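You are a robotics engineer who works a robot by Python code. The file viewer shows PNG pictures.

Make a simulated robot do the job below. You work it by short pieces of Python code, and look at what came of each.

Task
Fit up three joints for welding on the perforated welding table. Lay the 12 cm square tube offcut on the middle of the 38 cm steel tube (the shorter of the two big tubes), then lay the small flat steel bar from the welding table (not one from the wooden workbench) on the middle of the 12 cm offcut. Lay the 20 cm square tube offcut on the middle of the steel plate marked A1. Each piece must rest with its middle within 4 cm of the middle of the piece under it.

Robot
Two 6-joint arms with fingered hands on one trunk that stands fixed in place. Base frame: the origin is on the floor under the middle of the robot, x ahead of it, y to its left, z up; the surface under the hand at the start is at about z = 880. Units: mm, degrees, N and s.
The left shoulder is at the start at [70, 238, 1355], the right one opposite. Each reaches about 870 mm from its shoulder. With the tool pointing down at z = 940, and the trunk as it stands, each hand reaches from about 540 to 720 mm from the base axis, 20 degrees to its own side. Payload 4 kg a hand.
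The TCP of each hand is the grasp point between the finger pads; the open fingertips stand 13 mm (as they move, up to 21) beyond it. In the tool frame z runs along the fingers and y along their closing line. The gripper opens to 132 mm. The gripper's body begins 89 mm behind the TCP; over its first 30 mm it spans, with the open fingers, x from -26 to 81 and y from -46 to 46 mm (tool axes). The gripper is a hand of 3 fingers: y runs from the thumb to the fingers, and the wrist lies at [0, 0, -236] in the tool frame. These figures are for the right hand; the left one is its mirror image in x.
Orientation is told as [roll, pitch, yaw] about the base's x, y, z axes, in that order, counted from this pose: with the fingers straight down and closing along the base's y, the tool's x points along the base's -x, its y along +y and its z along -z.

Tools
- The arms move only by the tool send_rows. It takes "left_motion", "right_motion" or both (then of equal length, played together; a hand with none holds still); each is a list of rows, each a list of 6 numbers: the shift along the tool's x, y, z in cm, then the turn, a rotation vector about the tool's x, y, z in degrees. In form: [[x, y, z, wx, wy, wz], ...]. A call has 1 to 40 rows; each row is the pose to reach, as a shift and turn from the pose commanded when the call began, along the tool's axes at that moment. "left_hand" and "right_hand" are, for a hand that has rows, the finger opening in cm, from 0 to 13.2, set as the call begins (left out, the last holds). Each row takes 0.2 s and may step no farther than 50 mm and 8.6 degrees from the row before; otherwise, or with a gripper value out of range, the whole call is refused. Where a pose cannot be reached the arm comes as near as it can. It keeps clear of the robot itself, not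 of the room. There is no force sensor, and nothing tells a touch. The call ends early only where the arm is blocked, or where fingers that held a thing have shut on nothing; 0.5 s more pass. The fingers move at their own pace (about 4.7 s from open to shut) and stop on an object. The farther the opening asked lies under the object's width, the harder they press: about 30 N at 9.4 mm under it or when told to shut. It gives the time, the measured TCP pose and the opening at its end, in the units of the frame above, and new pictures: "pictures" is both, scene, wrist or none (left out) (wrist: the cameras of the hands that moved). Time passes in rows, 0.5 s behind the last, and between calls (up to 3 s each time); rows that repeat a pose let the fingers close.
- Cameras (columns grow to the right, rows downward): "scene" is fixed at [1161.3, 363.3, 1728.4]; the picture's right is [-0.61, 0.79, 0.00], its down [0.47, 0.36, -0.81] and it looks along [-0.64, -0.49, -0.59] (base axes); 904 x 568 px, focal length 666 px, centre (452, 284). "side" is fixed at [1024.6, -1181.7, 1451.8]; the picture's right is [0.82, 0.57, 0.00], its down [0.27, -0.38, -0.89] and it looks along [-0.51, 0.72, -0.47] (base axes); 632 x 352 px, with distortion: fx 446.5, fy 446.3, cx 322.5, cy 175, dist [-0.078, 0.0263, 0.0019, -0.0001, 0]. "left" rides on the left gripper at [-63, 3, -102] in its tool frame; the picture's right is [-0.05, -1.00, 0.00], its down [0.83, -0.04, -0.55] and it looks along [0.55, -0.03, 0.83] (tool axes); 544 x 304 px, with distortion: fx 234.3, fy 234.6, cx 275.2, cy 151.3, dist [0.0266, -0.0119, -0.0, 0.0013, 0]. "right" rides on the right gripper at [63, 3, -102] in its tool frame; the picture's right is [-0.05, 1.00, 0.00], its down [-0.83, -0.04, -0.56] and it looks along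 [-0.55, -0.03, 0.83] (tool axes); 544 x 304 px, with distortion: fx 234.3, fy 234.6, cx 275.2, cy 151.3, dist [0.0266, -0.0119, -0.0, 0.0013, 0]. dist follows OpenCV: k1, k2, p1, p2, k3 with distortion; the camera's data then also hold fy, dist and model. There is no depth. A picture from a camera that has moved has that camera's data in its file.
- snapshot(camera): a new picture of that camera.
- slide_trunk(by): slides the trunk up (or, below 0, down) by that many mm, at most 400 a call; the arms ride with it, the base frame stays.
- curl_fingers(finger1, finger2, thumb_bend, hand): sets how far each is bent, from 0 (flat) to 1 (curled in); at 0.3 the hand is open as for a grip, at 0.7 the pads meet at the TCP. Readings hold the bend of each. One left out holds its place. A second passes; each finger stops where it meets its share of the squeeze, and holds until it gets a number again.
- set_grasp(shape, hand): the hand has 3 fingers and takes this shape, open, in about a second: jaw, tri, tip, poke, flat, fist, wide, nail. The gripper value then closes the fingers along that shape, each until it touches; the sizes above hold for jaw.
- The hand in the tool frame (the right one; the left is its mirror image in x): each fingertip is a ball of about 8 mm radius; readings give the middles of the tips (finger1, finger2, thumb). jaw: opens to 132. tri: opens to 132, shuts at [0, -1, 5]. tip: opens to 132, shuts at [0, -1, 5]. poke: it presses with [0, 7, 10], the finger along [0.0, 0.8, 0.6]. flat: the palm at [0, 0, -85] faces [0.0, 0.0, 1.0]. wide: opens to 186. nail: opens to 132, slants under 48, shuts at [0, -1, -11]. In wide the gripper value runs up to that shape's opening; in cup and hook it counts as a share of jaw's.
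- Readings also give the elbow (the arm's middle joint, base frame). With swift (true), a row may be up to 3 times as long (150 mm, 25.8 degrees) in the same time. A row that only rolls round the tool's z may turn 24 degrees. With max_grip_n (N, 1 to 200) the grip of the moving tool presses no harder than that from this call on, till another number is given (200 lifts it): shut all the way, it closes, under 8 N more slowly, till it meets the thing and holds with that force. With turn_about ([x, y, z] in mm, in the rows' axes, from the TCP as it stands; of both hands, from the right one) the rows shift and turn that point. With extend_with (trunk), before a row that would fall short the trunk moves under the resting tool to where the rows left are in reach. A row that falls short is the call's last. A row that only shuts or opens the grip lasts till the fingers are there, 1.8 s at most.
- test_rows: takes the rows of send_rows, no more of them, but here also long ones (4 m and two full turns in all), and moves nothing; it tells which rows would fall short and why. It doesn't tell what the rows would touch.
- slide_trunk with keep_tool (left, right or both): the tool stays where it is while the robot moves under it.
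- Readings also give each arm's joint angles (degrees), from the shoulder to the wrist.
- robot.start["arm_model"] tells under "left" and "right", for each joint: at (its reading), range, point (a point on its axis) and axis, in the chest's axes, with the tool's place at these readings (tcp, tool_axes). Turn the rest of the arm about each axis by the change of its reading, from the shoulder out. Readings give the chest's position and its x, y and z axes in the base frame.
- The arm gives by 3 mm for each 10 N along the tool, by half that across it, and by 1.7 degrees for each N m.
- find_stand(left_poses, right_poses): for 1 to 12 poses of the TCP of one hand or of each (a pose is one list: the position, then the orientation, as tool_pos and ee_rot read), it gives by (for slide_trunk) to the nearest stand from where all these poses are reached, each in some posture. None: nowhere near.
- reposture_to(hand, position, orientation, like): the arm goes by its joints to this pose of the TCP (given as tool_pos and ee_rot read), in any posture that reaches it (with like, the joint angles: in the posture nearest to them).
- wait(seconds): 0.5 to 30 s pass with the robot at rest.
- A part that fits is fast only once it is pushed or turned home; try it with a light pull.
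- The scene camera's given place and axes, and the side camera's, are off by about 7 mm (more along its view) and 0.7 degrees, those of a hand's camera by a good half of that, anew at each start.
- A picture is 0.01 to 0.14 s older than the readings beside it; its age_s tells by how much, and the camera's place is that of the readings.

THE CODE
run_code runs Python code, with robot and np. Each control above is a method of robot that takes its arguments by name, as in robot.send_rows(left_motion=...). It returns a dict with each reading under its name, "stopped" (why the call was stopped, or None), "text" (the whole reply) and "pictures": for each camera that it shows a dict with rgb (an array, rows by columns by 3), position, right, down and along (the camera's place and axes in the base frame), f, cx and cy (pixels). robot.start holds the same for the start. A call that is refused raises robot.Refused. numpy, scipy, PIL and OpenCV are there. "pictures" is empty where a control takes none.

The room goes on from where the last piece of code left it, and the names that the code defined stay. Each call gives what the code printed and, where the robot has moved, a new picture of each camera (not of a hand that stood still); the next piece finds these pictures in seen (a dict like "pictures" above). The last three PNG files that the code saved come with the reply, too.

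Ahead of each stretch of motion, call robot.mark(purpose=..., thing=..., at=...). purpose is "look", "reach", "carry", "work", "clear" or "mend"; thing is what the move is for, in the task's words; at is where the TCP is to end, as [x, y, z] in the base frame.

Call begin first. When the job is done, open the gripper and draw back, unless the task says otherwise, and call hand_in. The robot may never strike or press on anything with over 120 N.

Request:
begin()

```text
The code runs in /workdir/runs/start0.
clock: 0.0
left_tool_pos: [411.0, 360.2, 1111.9]
left_ee_rot: [0.0, 0.1, -0.1]
left_gripper_width: 131.9
left_shape: jaw
left_bend: [0.3, 0.3, 0.3]
left_fingertips: [[-12.4, 73.2, 4.9], [12.1, 74.1, 4.7], [-0.4, -74.4, 3.8]]
left_joint angles: [-23.2, 136.1, 0.0, 122.0, -61.0, 46.7, -59.7]
left_elbow: [190.1, 460.4, 1555.9]
right_tool_pos: [356.6, -374.8, 1161.7]
right_ee_rot: [0.0, 0.1, 0.0]
right_gripper_width: 131.6
right_shape: jaw
right_bend: [0.3, 0.3, 0.3]
right_fingertips: [[11.6, 74.0, 5.1], [-11.8, 75.2, 5.0], [-0.7, -75.2, 3.7]]
right_joint angles: [8.0, 91.4, 0.0, 130.9, -83.7, 95.1, 131.0]
right_elbow: [98.1, -558.8, 1369.2]
trunk travel left (down, up): [-801.0, 139.0]
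chest position: [2.9, -0.0, 1354.1]
chest axes: [[1.0, -0.0002, -0.0018], [0.0002, 1.0, 0.0002], [0.0018, -0.0002, 1.0]]
at 0 s; pictures: scene, right, left, side
```

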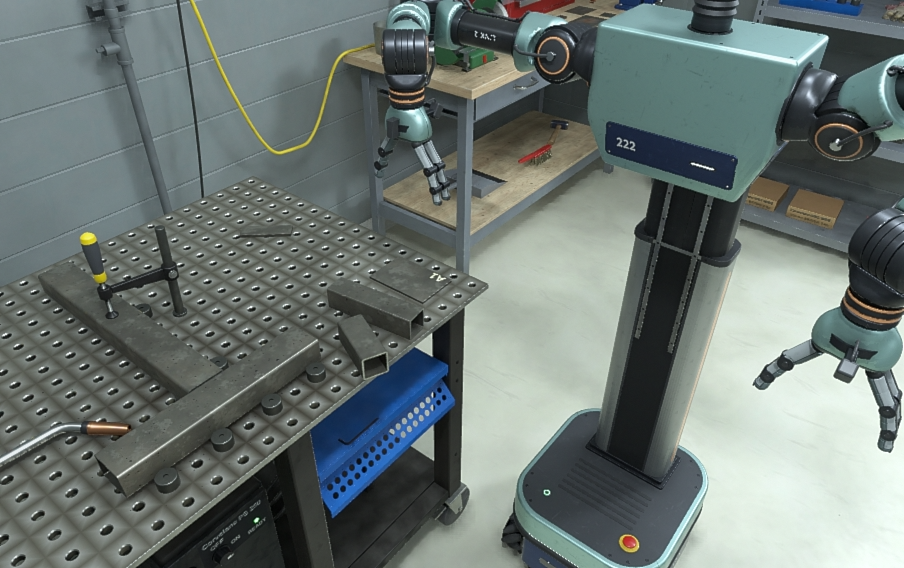

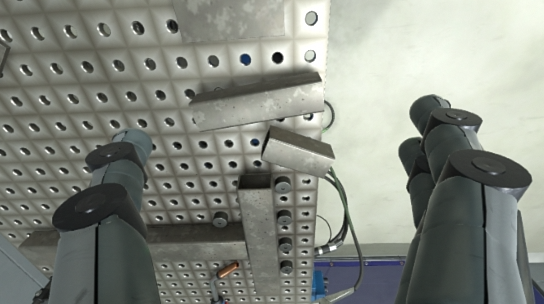

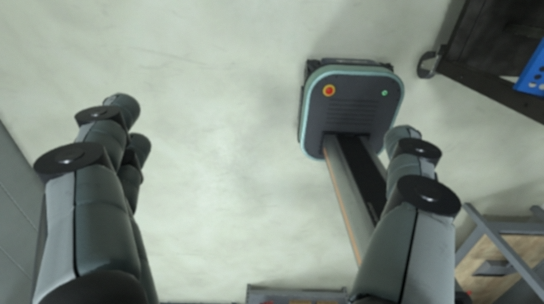

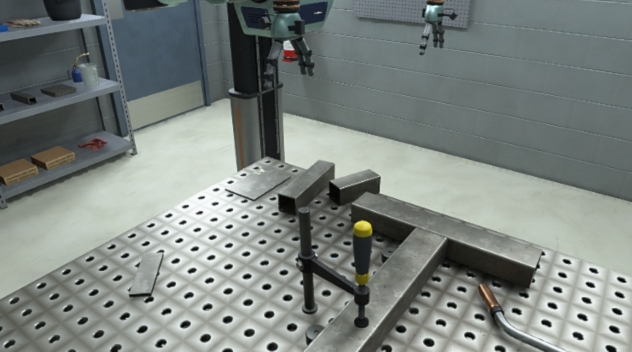

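```python
from PIL import Image
import cv2, json
S=robot.start
print(S.keys())
P=S['pictures']
for k,v in P.items():
    print(k,{a:(b if a!='rgb' else b.shape) for a,b in v.items()})
    Image.fromarray(v['rgb']).save(f's_{k}.png')
print(json.dumps(S['arm_model'],default=lambda o:np.array(o).tolist()))
def crop(img,box,s,name):
    im=Image.fromarray(img).crop(box); im=im.resize((im.width*s,im.height*s),Image.BICUBIC); im.save(name)
crop(P['scene']['rgb'],(200,190,520,410),4,'c1.png')
crop(P['scene']['rgb'],(20,290,360,520),4,'c2.png')
crop(P['right']['rgb'],(0,0,400,304),3,'c3.png')
```

```text
dict_keys(['stopped', 'text', 'clock', 'left_tool_pos', 'left_ee_rot', 'left_gripper_width', 'left_shape', 'left_bend', 'left_fingertips', 'left_joint angles', 'left_elbow', 'right_tool_pos', 'right_ee_rot', 'right_gripper_width', 'right_shape', 'right_bend', 'right_fingertips', 'right_joint angles', 'right_elbow', 'trunk travel left (down, up)', 'chest position', 'chest axes', 'pictures', 'arm_model'])
scene {'position': array([1161.3,  363.3, 1728.4]), 'right': array([-0.6118,  0.791 ,  0.    ]), 'down': array([ 0.466 ,  0.3604, -0.808 ]), 'along': array([-0.6392, -0.4943, -0.5892]), 'f': 665.7, 'cx': 452.0, 'cy': 284.0, 'age_s': 0.03, 'rgb': (568, 904, 3)}
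right {'position': array([ 295.1, -371.6, 1262.4]), 'right': array([5.250e-02, 9.986e-01, 1.000e-04]), 'down': array([ 0.8312, -0.0437,  0.5543]), 'along': array([ 0.5535, -0.029 , -0.8324]), 'f': 234.3, 'cx': 275.2, 'cy': 151.3, 'fy': 234.6, 'dist': array([ 0.0266, -0.0119, -0.    ,  0.0013,  0.    ]), 'model': 'radial', 'age_s': 0.053, 'rgb': (304, 544, 3)}
left {'position': array([ 473.5,  364.6, 1214.8]), 'right': array([ 5.070e-02, -9.988e-01, -7.000e-04]), 'down': array([-0.8294, -0.0425,  0.5571]), 'along': array([-0.5563, -0.0276, -0.8305]), 'f': 234.3, 'cx': 275.2, 'cy': 151.3, 'fy': 234.6, 'dist': array([ 0.0266, -0.0119, -0.    ,  0.0013,  0.    ]), 'model': 'radial', 'age_s': 0.026, 'rgb': (304, 544, 3)}
side {'position': array([ 1024.6, -1181.7,  1451.8]), 'right': array([0.819 , 0.5738, 0.    ]), 'down': array([ 0.2669, -0.381 , -0.8852]), 'along': array([-0.5079,  0.725 , -0.4652]), 'f': 446.5, 'cx': 322.5, 'cy': 175.0, 'fy': 446.3, 'dist': array([-0.078 ,  0.0263,  0.0019, -0.0001,  0.    ]), 'model': 'radial', 'age_s': 0.023, 'rgb': (352, 632, 3)}
{"left": {"at": [-23.24, 136.14, 0.0, 121.99, -61.04, 46.67, -59.7], "range": [[-66.0, 170.0], [-23.0, 147.0], [0.0, 0.0], [2.0, 144.0], [-164.0, 164.0], [-115.0, 115.0], [-172.0, 172.0]], "point": [[67.5, 168.2, 0.5], [67.5, 238.0, 0.5], [94.7, 304.7, 64.2], [185.8, 460.2, 201.2], [271.2, 440.7, 142.7], [406.3, 361.9, -4.1], [406.4, 361.9, -59.1]], "axis": [[0.0, -1.0, 0.0002], [0.9196, -0.0001, -0.3929], [0.0, 0.0, 0.0], [-0.2723, 0.7208, -0.6374], [-0.6298, 0.3673, 0.6844], [0.5047, 0.8633, 0.0011], [-0.0027, 0.0003, 1.0]], "slides": [false, false, false, false, false, false, false], "tcp": [406.9, 361.8, -240.4], "tool_axes": [[-1.0, 0.0001, -0.0027], [0.0001, 1.0, -0.0003], [0.0027, -0.0003, -1.0]]}, "right":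 {"at": [7.99, 91.42, 0.0, 130.85, -83.72, 95.09, 131.04], "range": [[-66.0, 170.0], [-23.0, 147.0], [0.0, 0.0], [2.0, 144.0], [-164.0, 164.0], [-115.0, 115.0], [-172.0, 172.0]], "point": [[67.5, -167.5, 0.6], [67.5, -237.3, 0.6], [67.2, -333.5, 3.0], [96.0, -557.8, 12.8], [191.1, -514.4, 25.2], [352.3, -374.1, 44.6], [352.4, -374.1, -10.4]], "axis": [[0.0, -1.0, 0.0002], [-0.99, 0.0, -0.1407], [0.0, 0.0, 0.0], [-0.1407, 0.0251, 0.9897], [0.7512, 0.6539, 0.0902], [-0.6565, 0.7544, -0.0019], [0.0024, -0.0004, -1.0]], "slides": [false, false, false, false, false, false, false], "tcp": [352.8, -374.2, -191.8], "tool_axes": [[-1.0, 0.0002, -0.0024], [0.0002, 1.0, -0.0004], [0.0024, -0.0004, -1.0]]}}
at 0 s; pictures: c1.png, c2.png, c3.png
```

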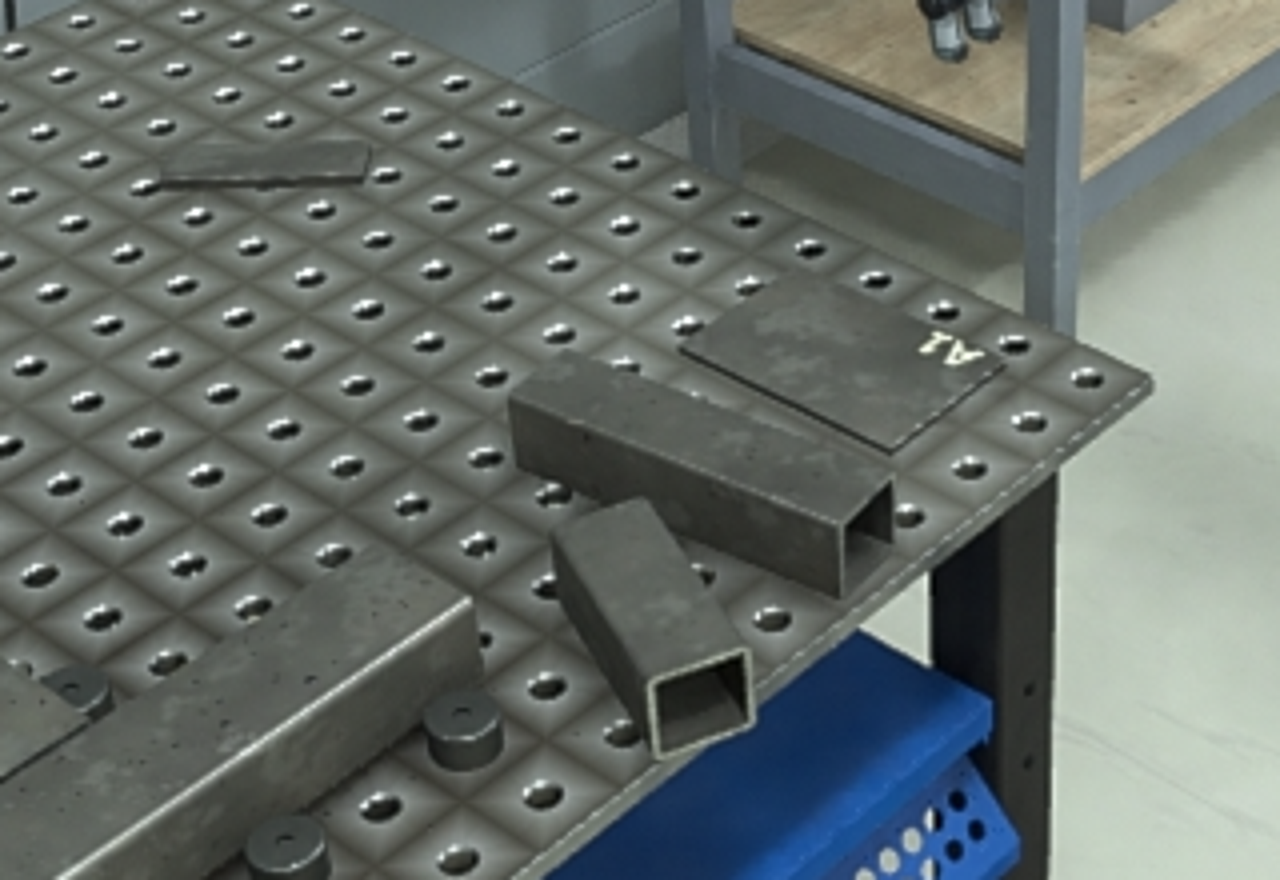

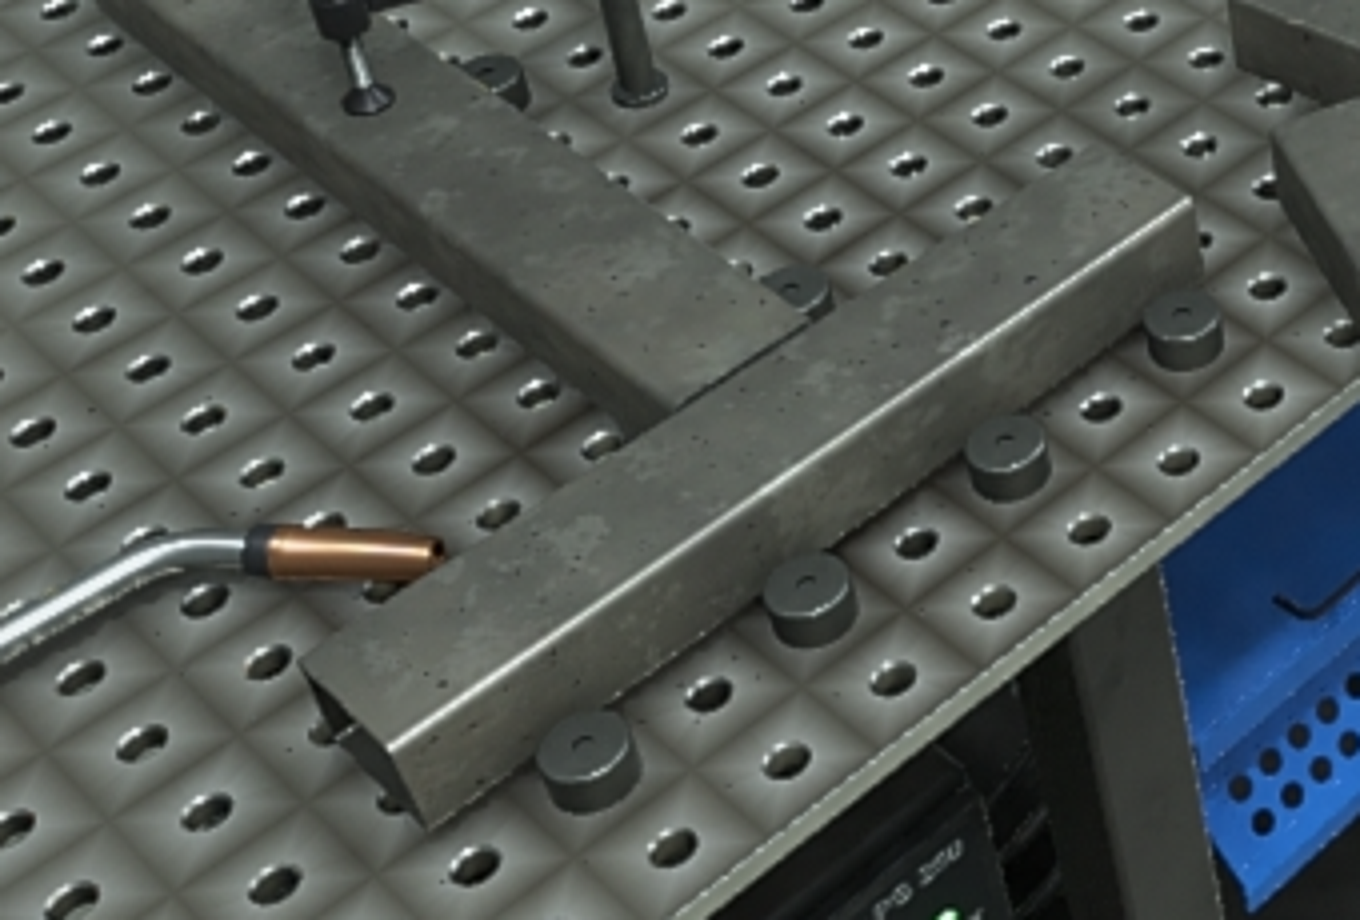

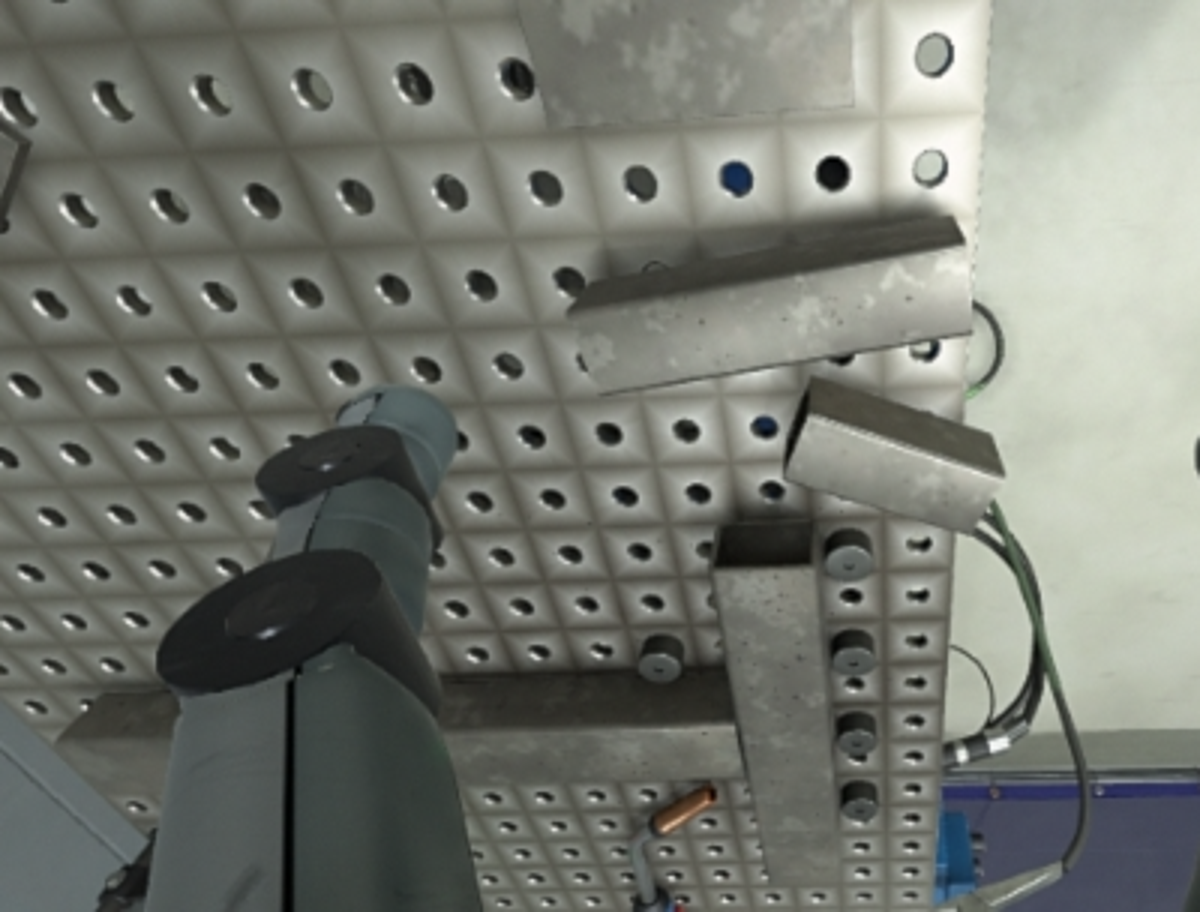

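```python
from scipy.spatial.transform import Rotation as Rot
def Kd(c):
    K=np.array([[c['f'],0,c['cx']],[0,c.get('fy',c['f']),c['cy']],[0,0,1.]])
    return K,np.array(c.get('dist',np.zeros(5)),float)
def Rc(c): return np.array([c['right'],c['down'],c['along']],float)
def ray(c,uv):
    K,d=Kd(c); n=cv2.undistortPoints(np.array(uv,float).reshape(-1,1,2),K,d).reshape(-1,2)
    r=np.c_[n,np.ones(len(n))]@Rc(c); return r/np.linalg.norm(r,axis=1)[:,None]
def onz(c,uv,z):
    r=ray(c,uv); p=np.array(c['position']); return p+r*((z-p[2])/r[:,2])[:,None]
def proj(c,X):
    K,d=Kd(c); Xc=(np.array(X,float).reshape(-1,3)-c['position'])@Rc(c).T
    return cv2.projectPoints(Xc,np.zeros(3),np.zeros(3),K,d)[0].reshape(-1,2)
def ortho(c,z,xr,yr,s=1.5):
    xs=np.arange(xr[1],xr[0],-1/s); ys=np.arange(yr[1],yr[0],-1/s)
    X,Y=np.meshgrid(xs,ys,indexing='ij'); pts=np.c_[X.ravel(),Y.ravel(),np.full(X.size,z)]
    uv=proj(c,pts).reshape(len(xs),len(ys),2).astype(np.float32)
    im=cv2.remap(c['rgb'],uv[...,0],uv[...,1],cv2.INTER_CUBIC)
    im=np.ascontiguousarray(im)
    for x in range(int(np.ceil(xr[0]/100))*100,int(xr[1]),100):
        r=int((xr[1]-x)*s); cv2.line(im,(0,r),(12,r),(255,0,0),1); cv2.putText(im,str(x),(14,r+4),0,0.4,(255,255,0),1)
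    for y in range(int(np.ceil(yr[0]/100))*100,int(yr[1]),100):
        cc=int((yr[1]-y)*s); cv2.line(im,(cc,0),(cc,12),(255,0,0),1); cv2.putText(im,str(y),(cc-15,25),0,0.4,(255,255,0),1)
    return im
crop(P['side']['rgb'],(100,140,420,320),4,'c1.png')
Image.fromarray(ortho(P['scene'],880,(200,1100),(-900,-100),1.2)).save('c2.png')
Image.fromarray(ortho(P['side'],880,(200,1100),(-900,-100),1.2)).save('c3.png')
```

```text
at 0 s; pictures: c1.png, c2.png, c3.png
```

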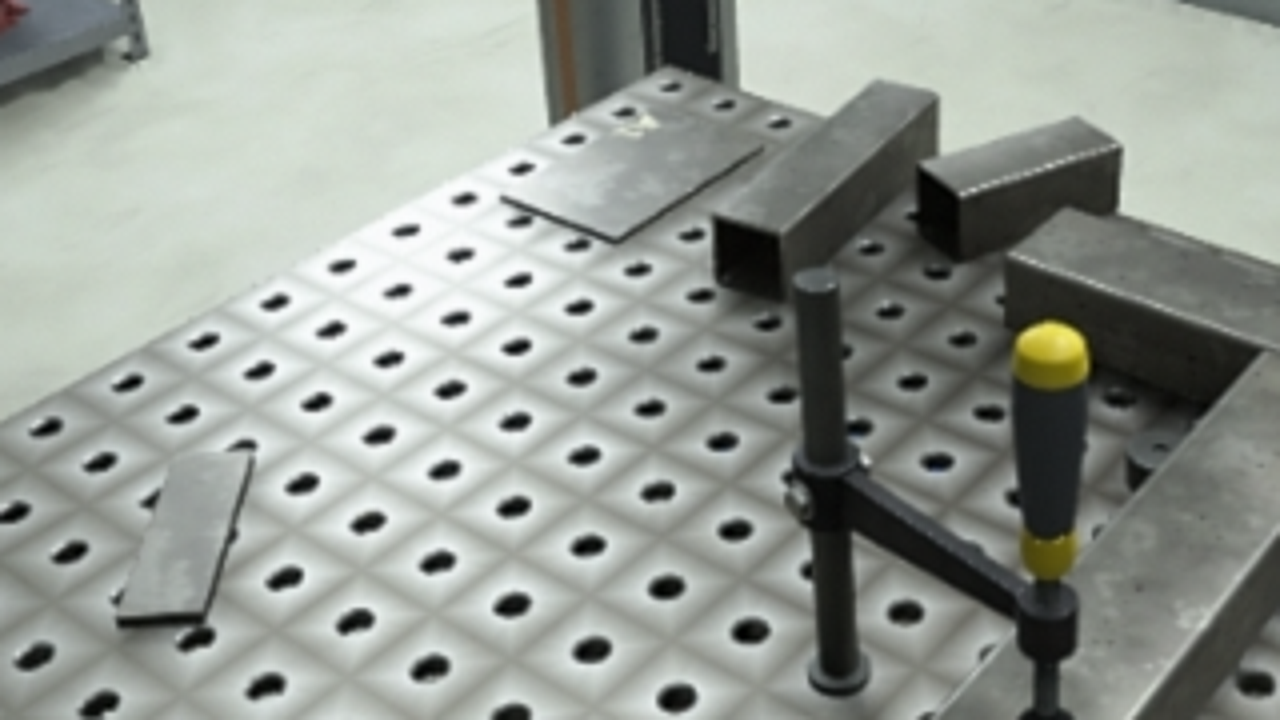

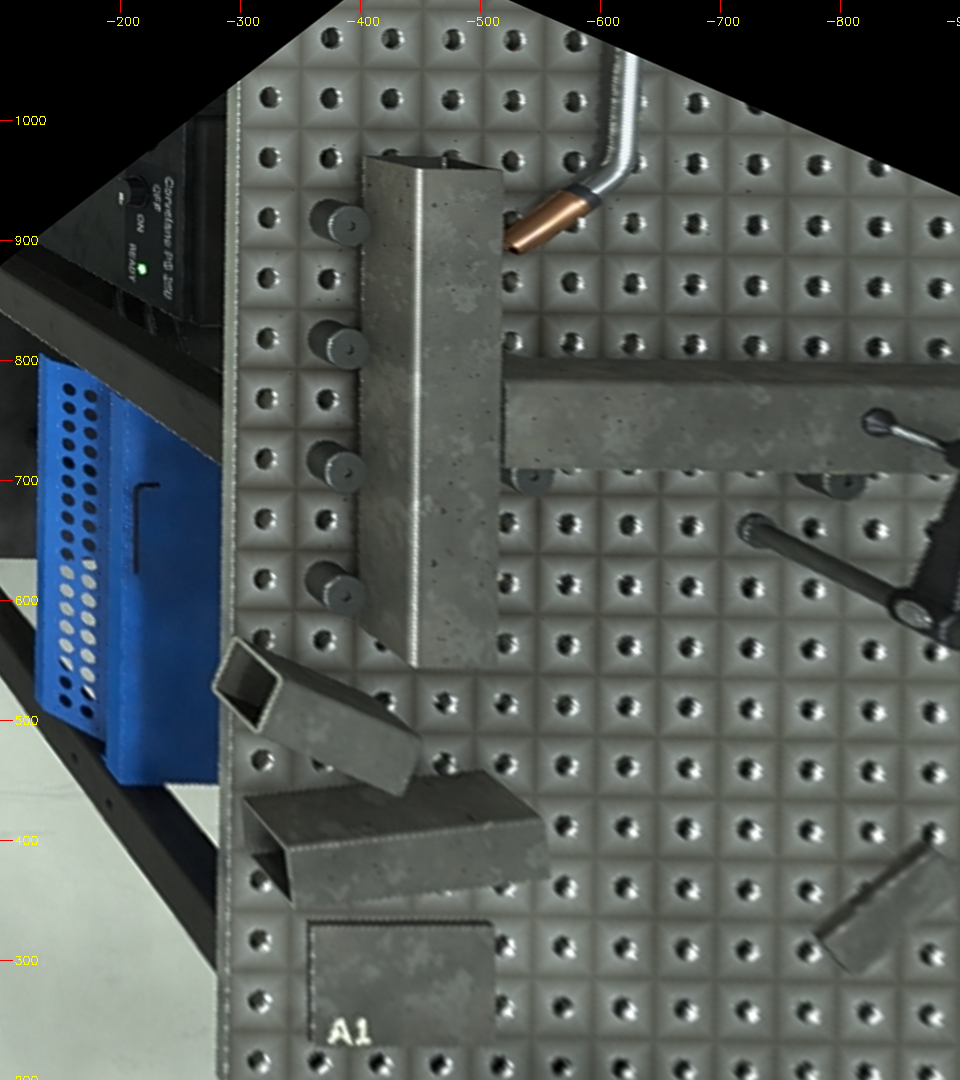

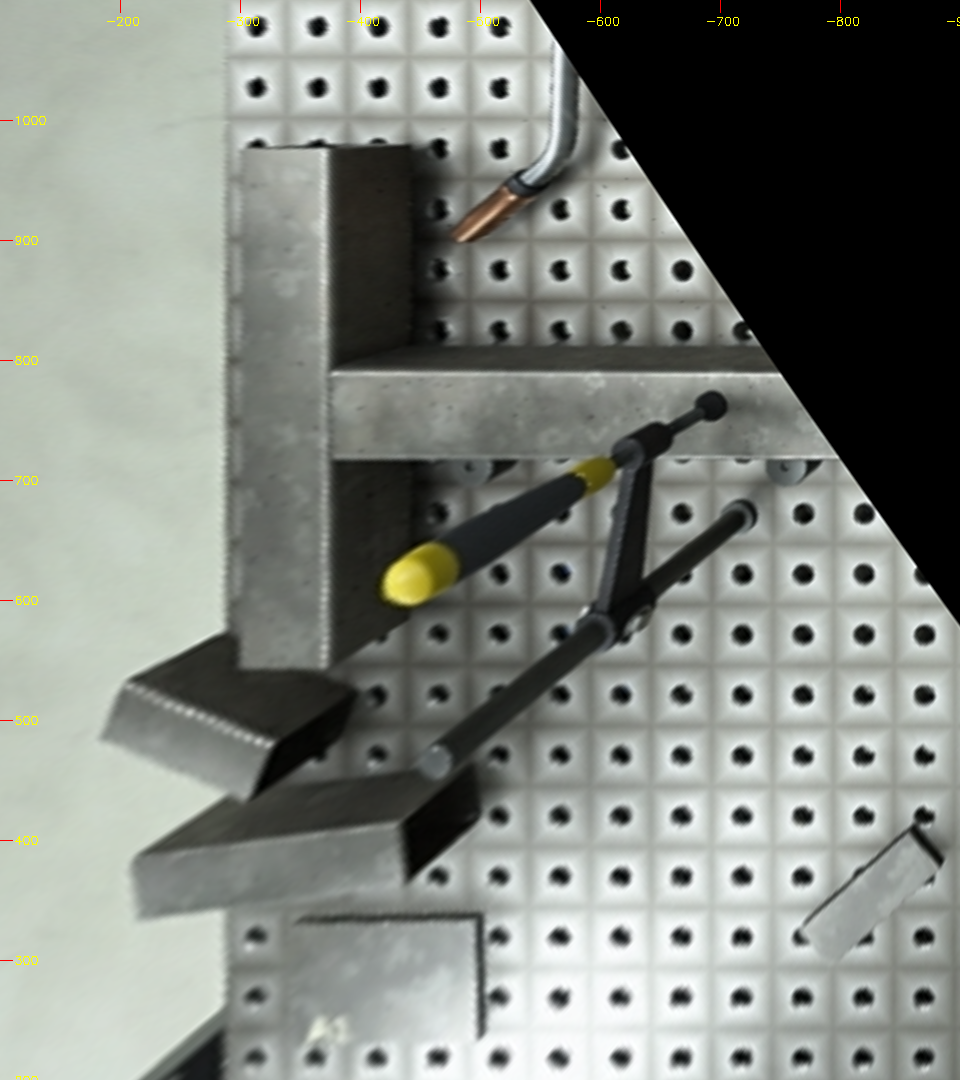

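```python
Image.fromarray(ortho(P['right'],880,(200,1100),(-900,-100),1.2)).save('c1.png')
crop(P['scene']['rgb'],(340,60,500,220),6,'c2.png')
crop(P['side']['rgb'],(230,0,480,100),5,'c3.png')
print(S['text'])
```

```text
clock: 0.0
left_tool_pos: [411.0, 360.2, 1111.9]
left_ee_rot: [0.0, 0.1, -0.1]
left_gripper_width: 131.9
left_shape: jaw
left_bend: [0.3, 0.3, 0.3]
left_fingertips: [[-12.4, 73.2, 4.9], [12.1, 74.1, 4.7], [-0.4, -74.4, 3.8]]
left_joint angles: [-23.2, 136.1, 0.0, 122.0, -61.0, 46.7, -59.7]
left_elbow: [190.1, 460.4, 1555.9]
right_tool_pos: [356.6, -374.8, 1161.7]
right_ee_rot: [0.0, 0.1, 0.0]
right_gripper_width: 131.6
right_shape: jaw
right_bend: [0.3, 0.3, 0.3]
right_fingertips: [[11.6, 74.0, 5.1], [-11.8, 75.2, 5.0], [-0.7, -75.2, 3.7]]
right_joint angles: [8.0, 91.4, 0.0, 130.9, -83.7, 95.1, 131.0]
right_elbow: [98.1, -558.8, 1369.2]
trunk travel left (down, up): [-801.0, 139.0]
chest position: [2.9, -0.0, 1354.1]
chest axes: [[1.0, -0.0002, -0.0018], [0.0002, 1.0, 0.0002], [0.0018, -0.0002, 1.0]]
at 0 s; pictures: c1.png, c2.png, c3.png
```

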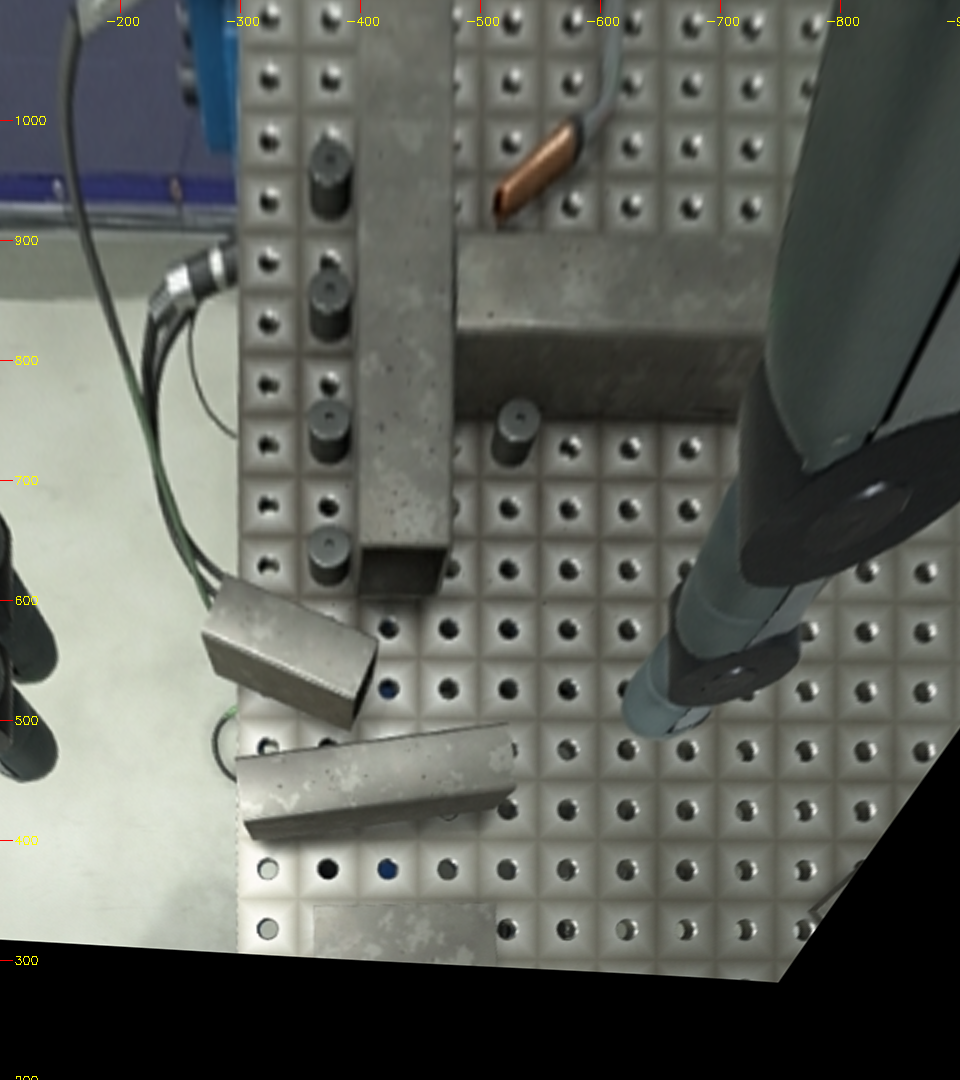

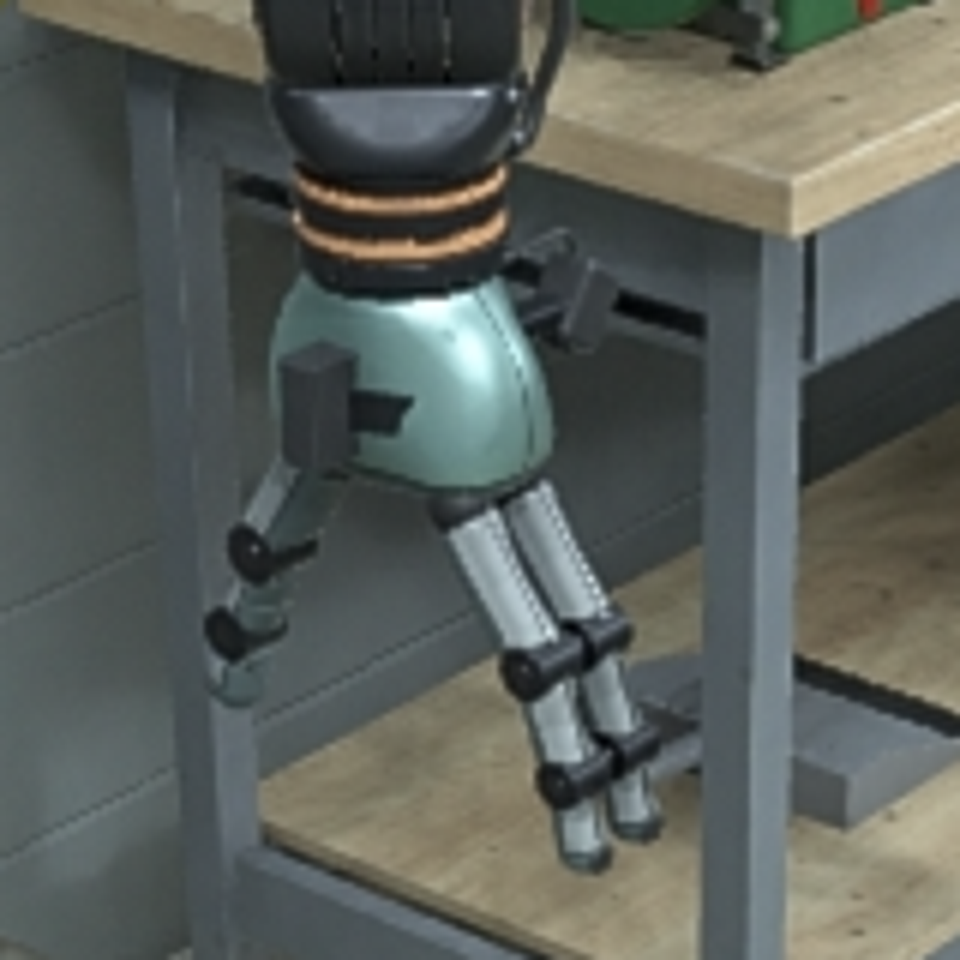

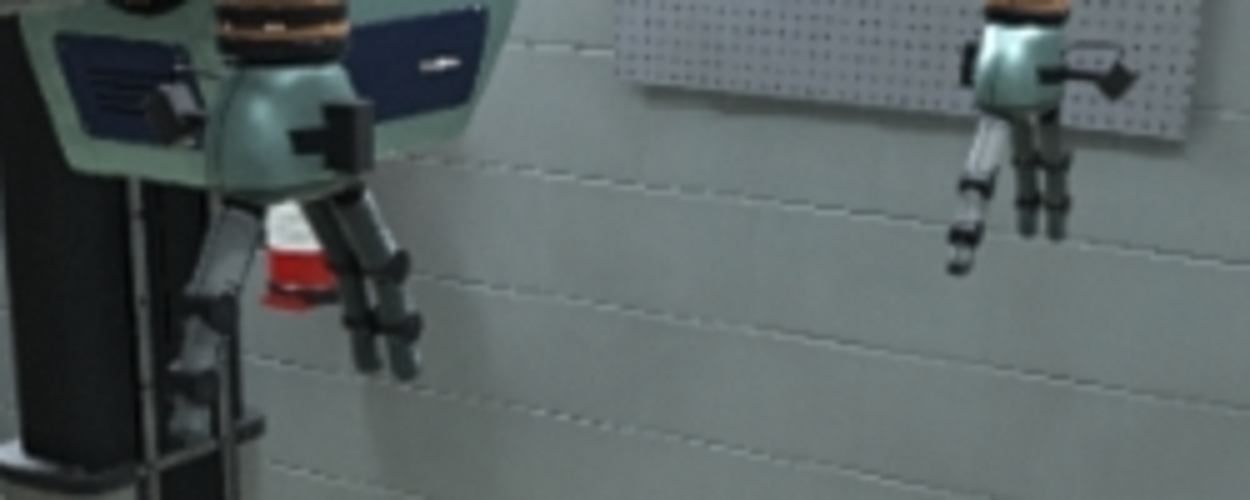

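```python
from scipy.optimize import least_squares
from scipy.ndimage import gaussian_filter1d, gaussian_filter
R0=np.diag([-1.,1,-1])
def Rtool(rpy): return Rot.from_euler('xyz',rpy,degrees=True).as_matrix()@R0
def gridpt(g,ij):
    ij=np.array(ij,float).reshape(-1,2); a=np.radians(g[3]); 
    p=ij*50.; return np.c_[g[0]+p[:,0]*np.cos(a)-p[:,1]*np.sin(a), g[1]+p[:,0]*np.sin(a)+p[:,1]*np.cos(a), np.full(len(p),g[2])]
def crossings(c,g,rad=11,maxd=1700):
    gray=np.log(cv2.cvtColor(c['rgb'],cv2.COLOR_RGB2GRAY).astype(np.float32)+5); H,W=gray.shape
    out=[]
    t=np.arange(-15,15.01,0.5)
    for i in range(-6,13):
        for j in range(-12,4):
            p=gridpt(g,[i,j])[0]; ok=True; p0=p.copy()
            if (p-c['position'])@c['along']<60 or np.linalg.norm(p-c['position'])>maxd: continue
            for it in range(3):
                X,Y=np.meshgrid(p[0]+t,p[1]+t,indexing='ij')
                uv=proj(c,np.c_[X.ravel(),Y.ravel(),np.full(X.size,p[2])]).reshape(len(t),len(t),2).astype(np.float32)
                if uv.min()<1 or uv[...,0].max()>W-2 or uv[...,1].max()>H-2: ok=False;break
                pt=cv2.remap(gray,uv[...,0],uv[...,1],cv2.INTER_CUBIC)
                px=gaussian_filter1d(pt.mean(1),5,order=2,mode='nearest',truncate=8); py=gaussian_filter1d(pt.mean(0),5,order=2,mode='nearest',truncate=8)
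                m=np.abs(t)<=(rad if it==0 else 4)
                dx=t[m][np.argmax(px[m])]; dy=t[m][np.argmax(py[m])]
                p=p+[dx,dy,0]
            if not ok or abs(dx)>0.6 or abs(dy)>0.6: continue
            T=-np.maximum(np.exp(-np.abs(t)/4)[:,None],np.exp(-np.abs(t)/4)[None,:])
            cc=np.corrcoef(T[8:-8,8:-8].ravel(),pt[8:-8,8:-8].ravel())[0,1]
            if cc>0.72: out.append((i,j,*proj(c,p)[0]))
    return np.array(out)
g0=np.array([500,-497,880,0.])
obs={'scene':crossings(P['scene'],g0+[-10,-2,0,0]),'side':crossings(P['side'],g0+[-4,6,0,0]),'right':crossings(P['right'],g0+[1,0,0,0])}
print({k:len(v) for k,v in obs.items()})
def adj(c,d):
    c2=dict(c); Rr=Rot.from_rotvec(np.radians(d[3:6])).as_matrix()
    U,_,Vt=np.linalg.svd(Rc(c)); M=U@Vt
    c2['position']=np.array(c['position'])+d[:3]
    for n,k in enumerate(('right','down','along')): c2[k]=Rr@M[n]
    return c2
def tips(S,h): return np.array(S[h+'_tool_pos'])+np.array(S[h+'_fingertips'])@Rtool(S[h+'_ee_rot']).T
for k in('scene','side'):
    print(k,proj(P[k],tips(S,'right')),proj(P[k],tips(S,'left')))
print(proj(P['right'],tips(S,'right')))
names=['scene','side','right']
def res(x):
    g=x[:4]; r=[]
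    for n,k in enumerate(names):
        d=x[4+6*n:10+6*n]; c=adj(P[k],d)
        r.append(((proj(c,gridpt(g,obs[k][:,:2]))-obs[k][:,2:])/0.4).ravel())
        sc=0.55 if k=='right' else 1
        r.append(d[:3]/(5*sc)); r.append(d[3:]/(0.5*sc))
    r.append([(g[2]-880)/4])
    return np.concatenate(r)
sol=least_squares(res,np.r_[g0,np.zeros(18)],loss='soft_l1',f_scale=2)
np.set_printoptions(precision=2,suppress=True,linewidth=150)
print(sol.x[:4]); print(sol.x[4:].reshape(3,6))
C={k:adj(P[k],sol.x[4+6*n:10+6*n]) for n,k in enumerate(names)}
for k in names: print(k,np.median(np.abs(proj(C[k],gridpt(sol.x[:4],obs[k][:,:2]))-obs[k][:,2:])))
def overlay(c,pts,box,s,name=None,lines=[],rad=None):
    im=Image.fromarray(c['rgb']).crop(box); im=np.array(im.resize((im.width*s,im.height*s),Image.BICUBIC))
    f=lambda X:((proj(c,X)+0.5-box[:2])*s-0.5)
    if len(pts):
        for p,X in zip(f(pts),np.array(pts)):
            r=3 if rad is None else int(rad*c['f']/((X-c['position'])@c['along'])*s)
            cv2.circle(im,tuple(np.round(p).astype(int).tolist()),r,(255,0,0),1,cv2.LINE_AA)
    for a,b in lines:
        q=f(np.linspace(a,b,8)); cv2.polylines(im,[np.round(q).astype(np.int32)],False,(255,40,40),1,cv2.LINE_AA)
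    if name: Image.fromarray(im).save(name)
    return im
T=np.r_[tips(S,'right'),tips(S,'left')]
a=overlay(C['scene'],T,(360,120,470,220),6,rad=8); b=overlay(C['scene'],T,(740,360,904,460),6,rad=8)
Image.fromarray(np.hstack([a,b])).save('c1.png')
overlay(C['side'],T,(230,0,480,100),5,'c2.png',rad=8);overlay(C['right'],T[:3],(0,0,544,304),3,'c3.png',rad=8);
```

```text
{'scene': 109, 'side': 93, 'right': 80}
scene [[437.48213609 195.52904949]
 [429.69229445 200.76770171]
 [371.48471647 173.99276484]] [[872.1027156  436.15606966]
 [877.17674841 424.18499642]
 [751.6580913  377.27708626]]
side [[302.23301216  73.76003745]
 [309.97436077  75.02442016]
 [266.55278411  88.16571333]] [[439.53905871  48.41746276]
 [433.44461847  47.45774801]
 [420.27536476  54.68461364]]
[[428.21531893 108.99977918]
 [416.94985963 149.75020214]
 [132.1329978  146.04921232]]
[ 499.85 -499.54  880.69   -0.09]
[[-1.2  -8.66  2.77  0.46  0.03  0.61]
 [-0.38  0.82 -5.41 -0.12  0.08  0.08]
 [ 0.48  1.82  0.31 -0.48  0.25  0.06]]
scene 0.05243163739115175
side 0.04882435742470648
right 0.07028945897660321
at 0 s; pictures: c1.png, c2.png, c3.png
```

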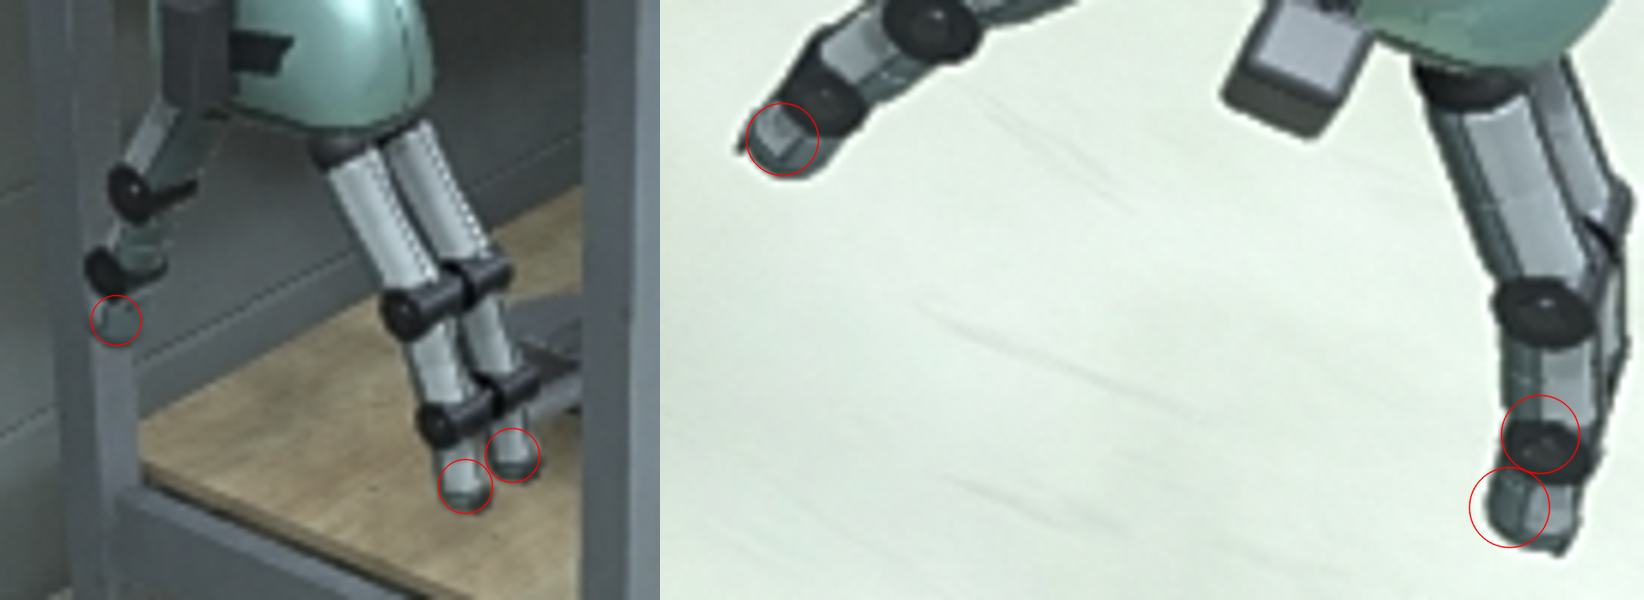

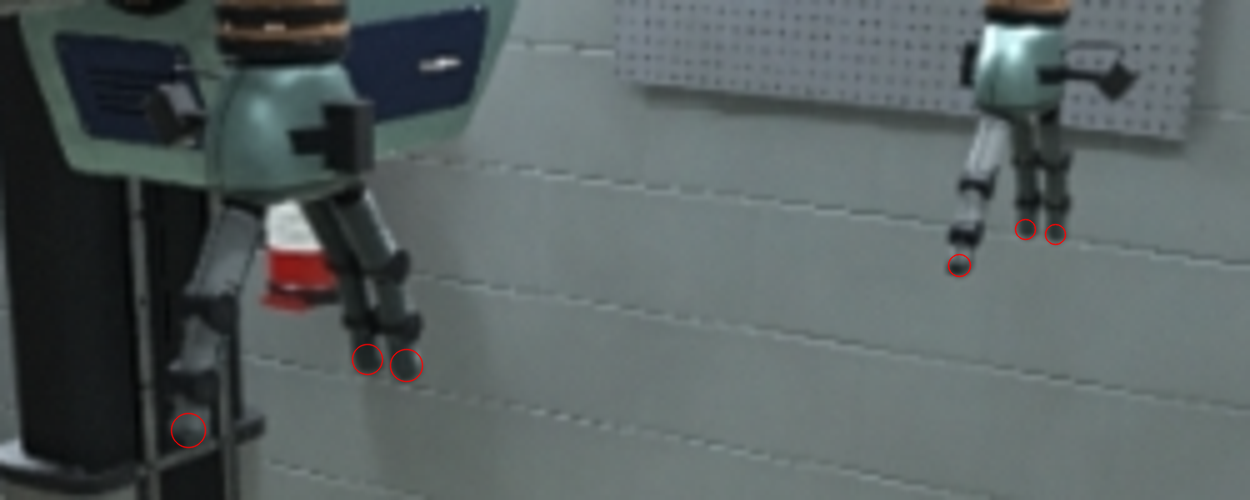

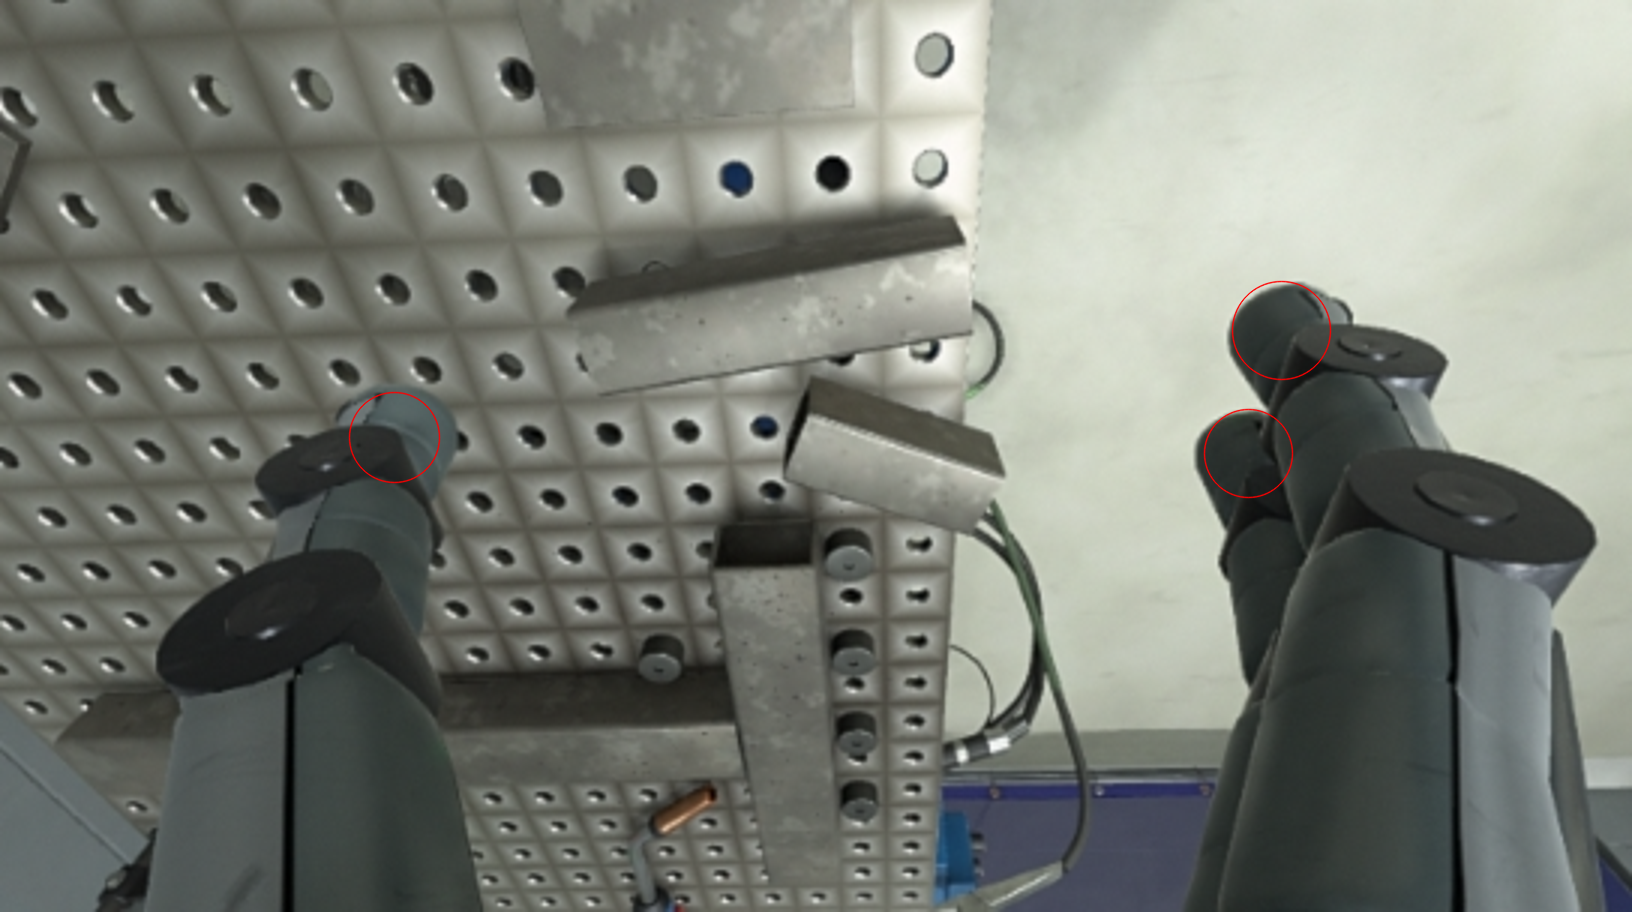

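```python
G=sol.x[:4].copy(); ZT=G[2]; D0={k:sol.x[4+6*n:10+6*n].copy() for n,k in enumerate(names)}
def px(l,o,s): return (np.array(l,float)+0.5)/s-0.5+o
def corners(b):
    x,y,z,a,L,W,H=b; a=np.radians(a); u=np.array([np.cos(a),np.sin(a),0]); v=np.array([-np.sin(a),np.cos(a),0])
    return np.array([np.array([x,y,z+h*H])+i*u*L/2+j*v*W/2 for h in(0,1) for i,j in((1,1),(1,-1),(-1,-1),(-1,1))])
def edges(b):
    c=corners(b) if len(b)==7 else b; return [(c[i],c[(i+1)%4]) for i in range(4)]+[(c[4+i],c[4+(i+1)%4]) for i in range(4)]+[(c[i],c[i+4]) for i in range(4)]
def fitbox(b0,ob,free=(0,1,3,4,5,6)):
    b0=np.array(b0,float); free=list(free)
    def r(x):
        b=b0.copy(); b[free]=x; cs=corners(b); o=[]
        for c,top,uv in ob:
            q=proj(c,cs[4:] if top else cs[:4])
            for p in uv: o.append(q[np.argmin(np.linalg.norm(q-p,axis=1))]-p)
        return np.ravel(o)
    s=least_squares(r,b0[free],loss='soft_l1'); b=b0.copy(); b[free]=s.x; return b,np.sqrt(np.mean(s.fun**2))
sc=lambda l:px(l,(200,190),4); sc2=lambda l:px(l,(20,290),4); sd=lambda l:px(l,(100,140),4); rt=lambda l:px(l,(0,0),3)
B={}
B['o12'],e=fitbox([520,-345,ZT,65,120,45,45],[(C['scene'],1,sc([(553,530),(645,497),(750,648),(650,680)])),(C['scene'],0,sc([(657,760),(755,725)])),
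 (C['side'],1,sd([(917,162),(960,195),(1122,146),(1078,117)])),(C['side'],0,sd([(960,262),(918,232),(1119,210)])),
 (C['right'],1,rt([(806,413),(1004,477),(972,533),(783,475)])),(C['right'],0,rt([(811,375),(992,434)]))]);print(e)
B['o20'],e=fitbox([435,-405,ZT,97,200,45,45],[(C['scene'],1,sc([(509,397),(567,350),(893,475),(841,526)])),(C['scene'],0,sc([(841,598),(515,468)])),
 (C['side'],1,sd([(712,215),(782,234),(938,95),(877,80)])),(C['side'],0,sd([(716,285),(783,303)])),
 (C['right'],1,rt([(567,315),(965,243),(972,332),(601,394)])),(C['right'],0,rt([(953,214),(590,283)]))]);print(e)
B['plate'],e=fitbox([290,-435,ZT,90,150,100,4],[(C['scene'],1,sc([(680,347),(797,268),(1005,364),(890,447)])),(C['side'],1,sd([(501,197),(617,238),(764,146)])),(C['right'],1,rt([(549,128),(854,105)]))]);print(e)
B['bar'],e=fitbox([360,-830,ZT,135,120,40,6],[(C['scene'],1,sc([(160,180),(172,143),(371,142),(366,176)])),(C['side'],1,sd([(175,453),(253,451),(204,613),(117,617)])),(C['side'],0,sd([(204,623),(118,627)]))]);print(e)
B['t38'],e=fitbox([790,-435,ZT,0,380,65,50],[(C['scene'],1,sc2([(300,662),(392,752),(1192,198),(1105,143)])),(C['scene'],0,sc2([(428,830)])),(C['side'],1,sd([(1005,254),(1068,207)])),(C['right'],1,rt([(713,567),(813,565)])),(C['right'],0,rt([(720,523),(811,520)]))]);print(e)
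for k,b in B.items(): print(k,b)
L=sum([edges(b) for b in B.values()],[])
overlay(C['scene'],[],(200,190,520,410),4,'c1.png',L);overlay(C['side'],[],(100,140,420,320),4,'c2.png',L);overlay(C['right'],[],(0,0,400,304),3,'c3.png',L);
def tri(obs):
    A=np.zeros((3,3));b=np.zeros(3)
    for c,uv in obs:
        r=ray(c,uv)[0]; M=np.eye(3)-np.outer(r,r); A+=M; b+=M@c['position']
    return np.linalg.solve(A,b)
print('clamp handle top',tri([(C['scene'],(87,235)),(C['side'],(362.5,222))]),'post top',tri([(C['scene'],(159.5,228)),(C['side'],(303.5,210))]))
```

```text
0.45611349461721057
0.39681043516807696
0.31214109515795646
0.3437275332354755
1.1413139198832132
o12 [ 532.73 -345.85  880.69   66.96  120.72   46.09   48.09]
o20 [ 435.01 -408.44  880.69   97.65  200.34   46.15   47.43]
plate [ 295.83 -437.88  880.69   90.97  149.04   97.27    4.51]
bar [ 364.57 -833.51  880.69  131.78  119.7    38.95    6.77]
t38 [ 786.11 -429.2   880.69   -0.24  385.46   62.46   53.33]
clamp handle top [ 781.77 -743.6  1112.97] post top [ 665.45 -722.41 1079.32]
at 0 s; pictures: c1.png, c2.png, c3.png
```

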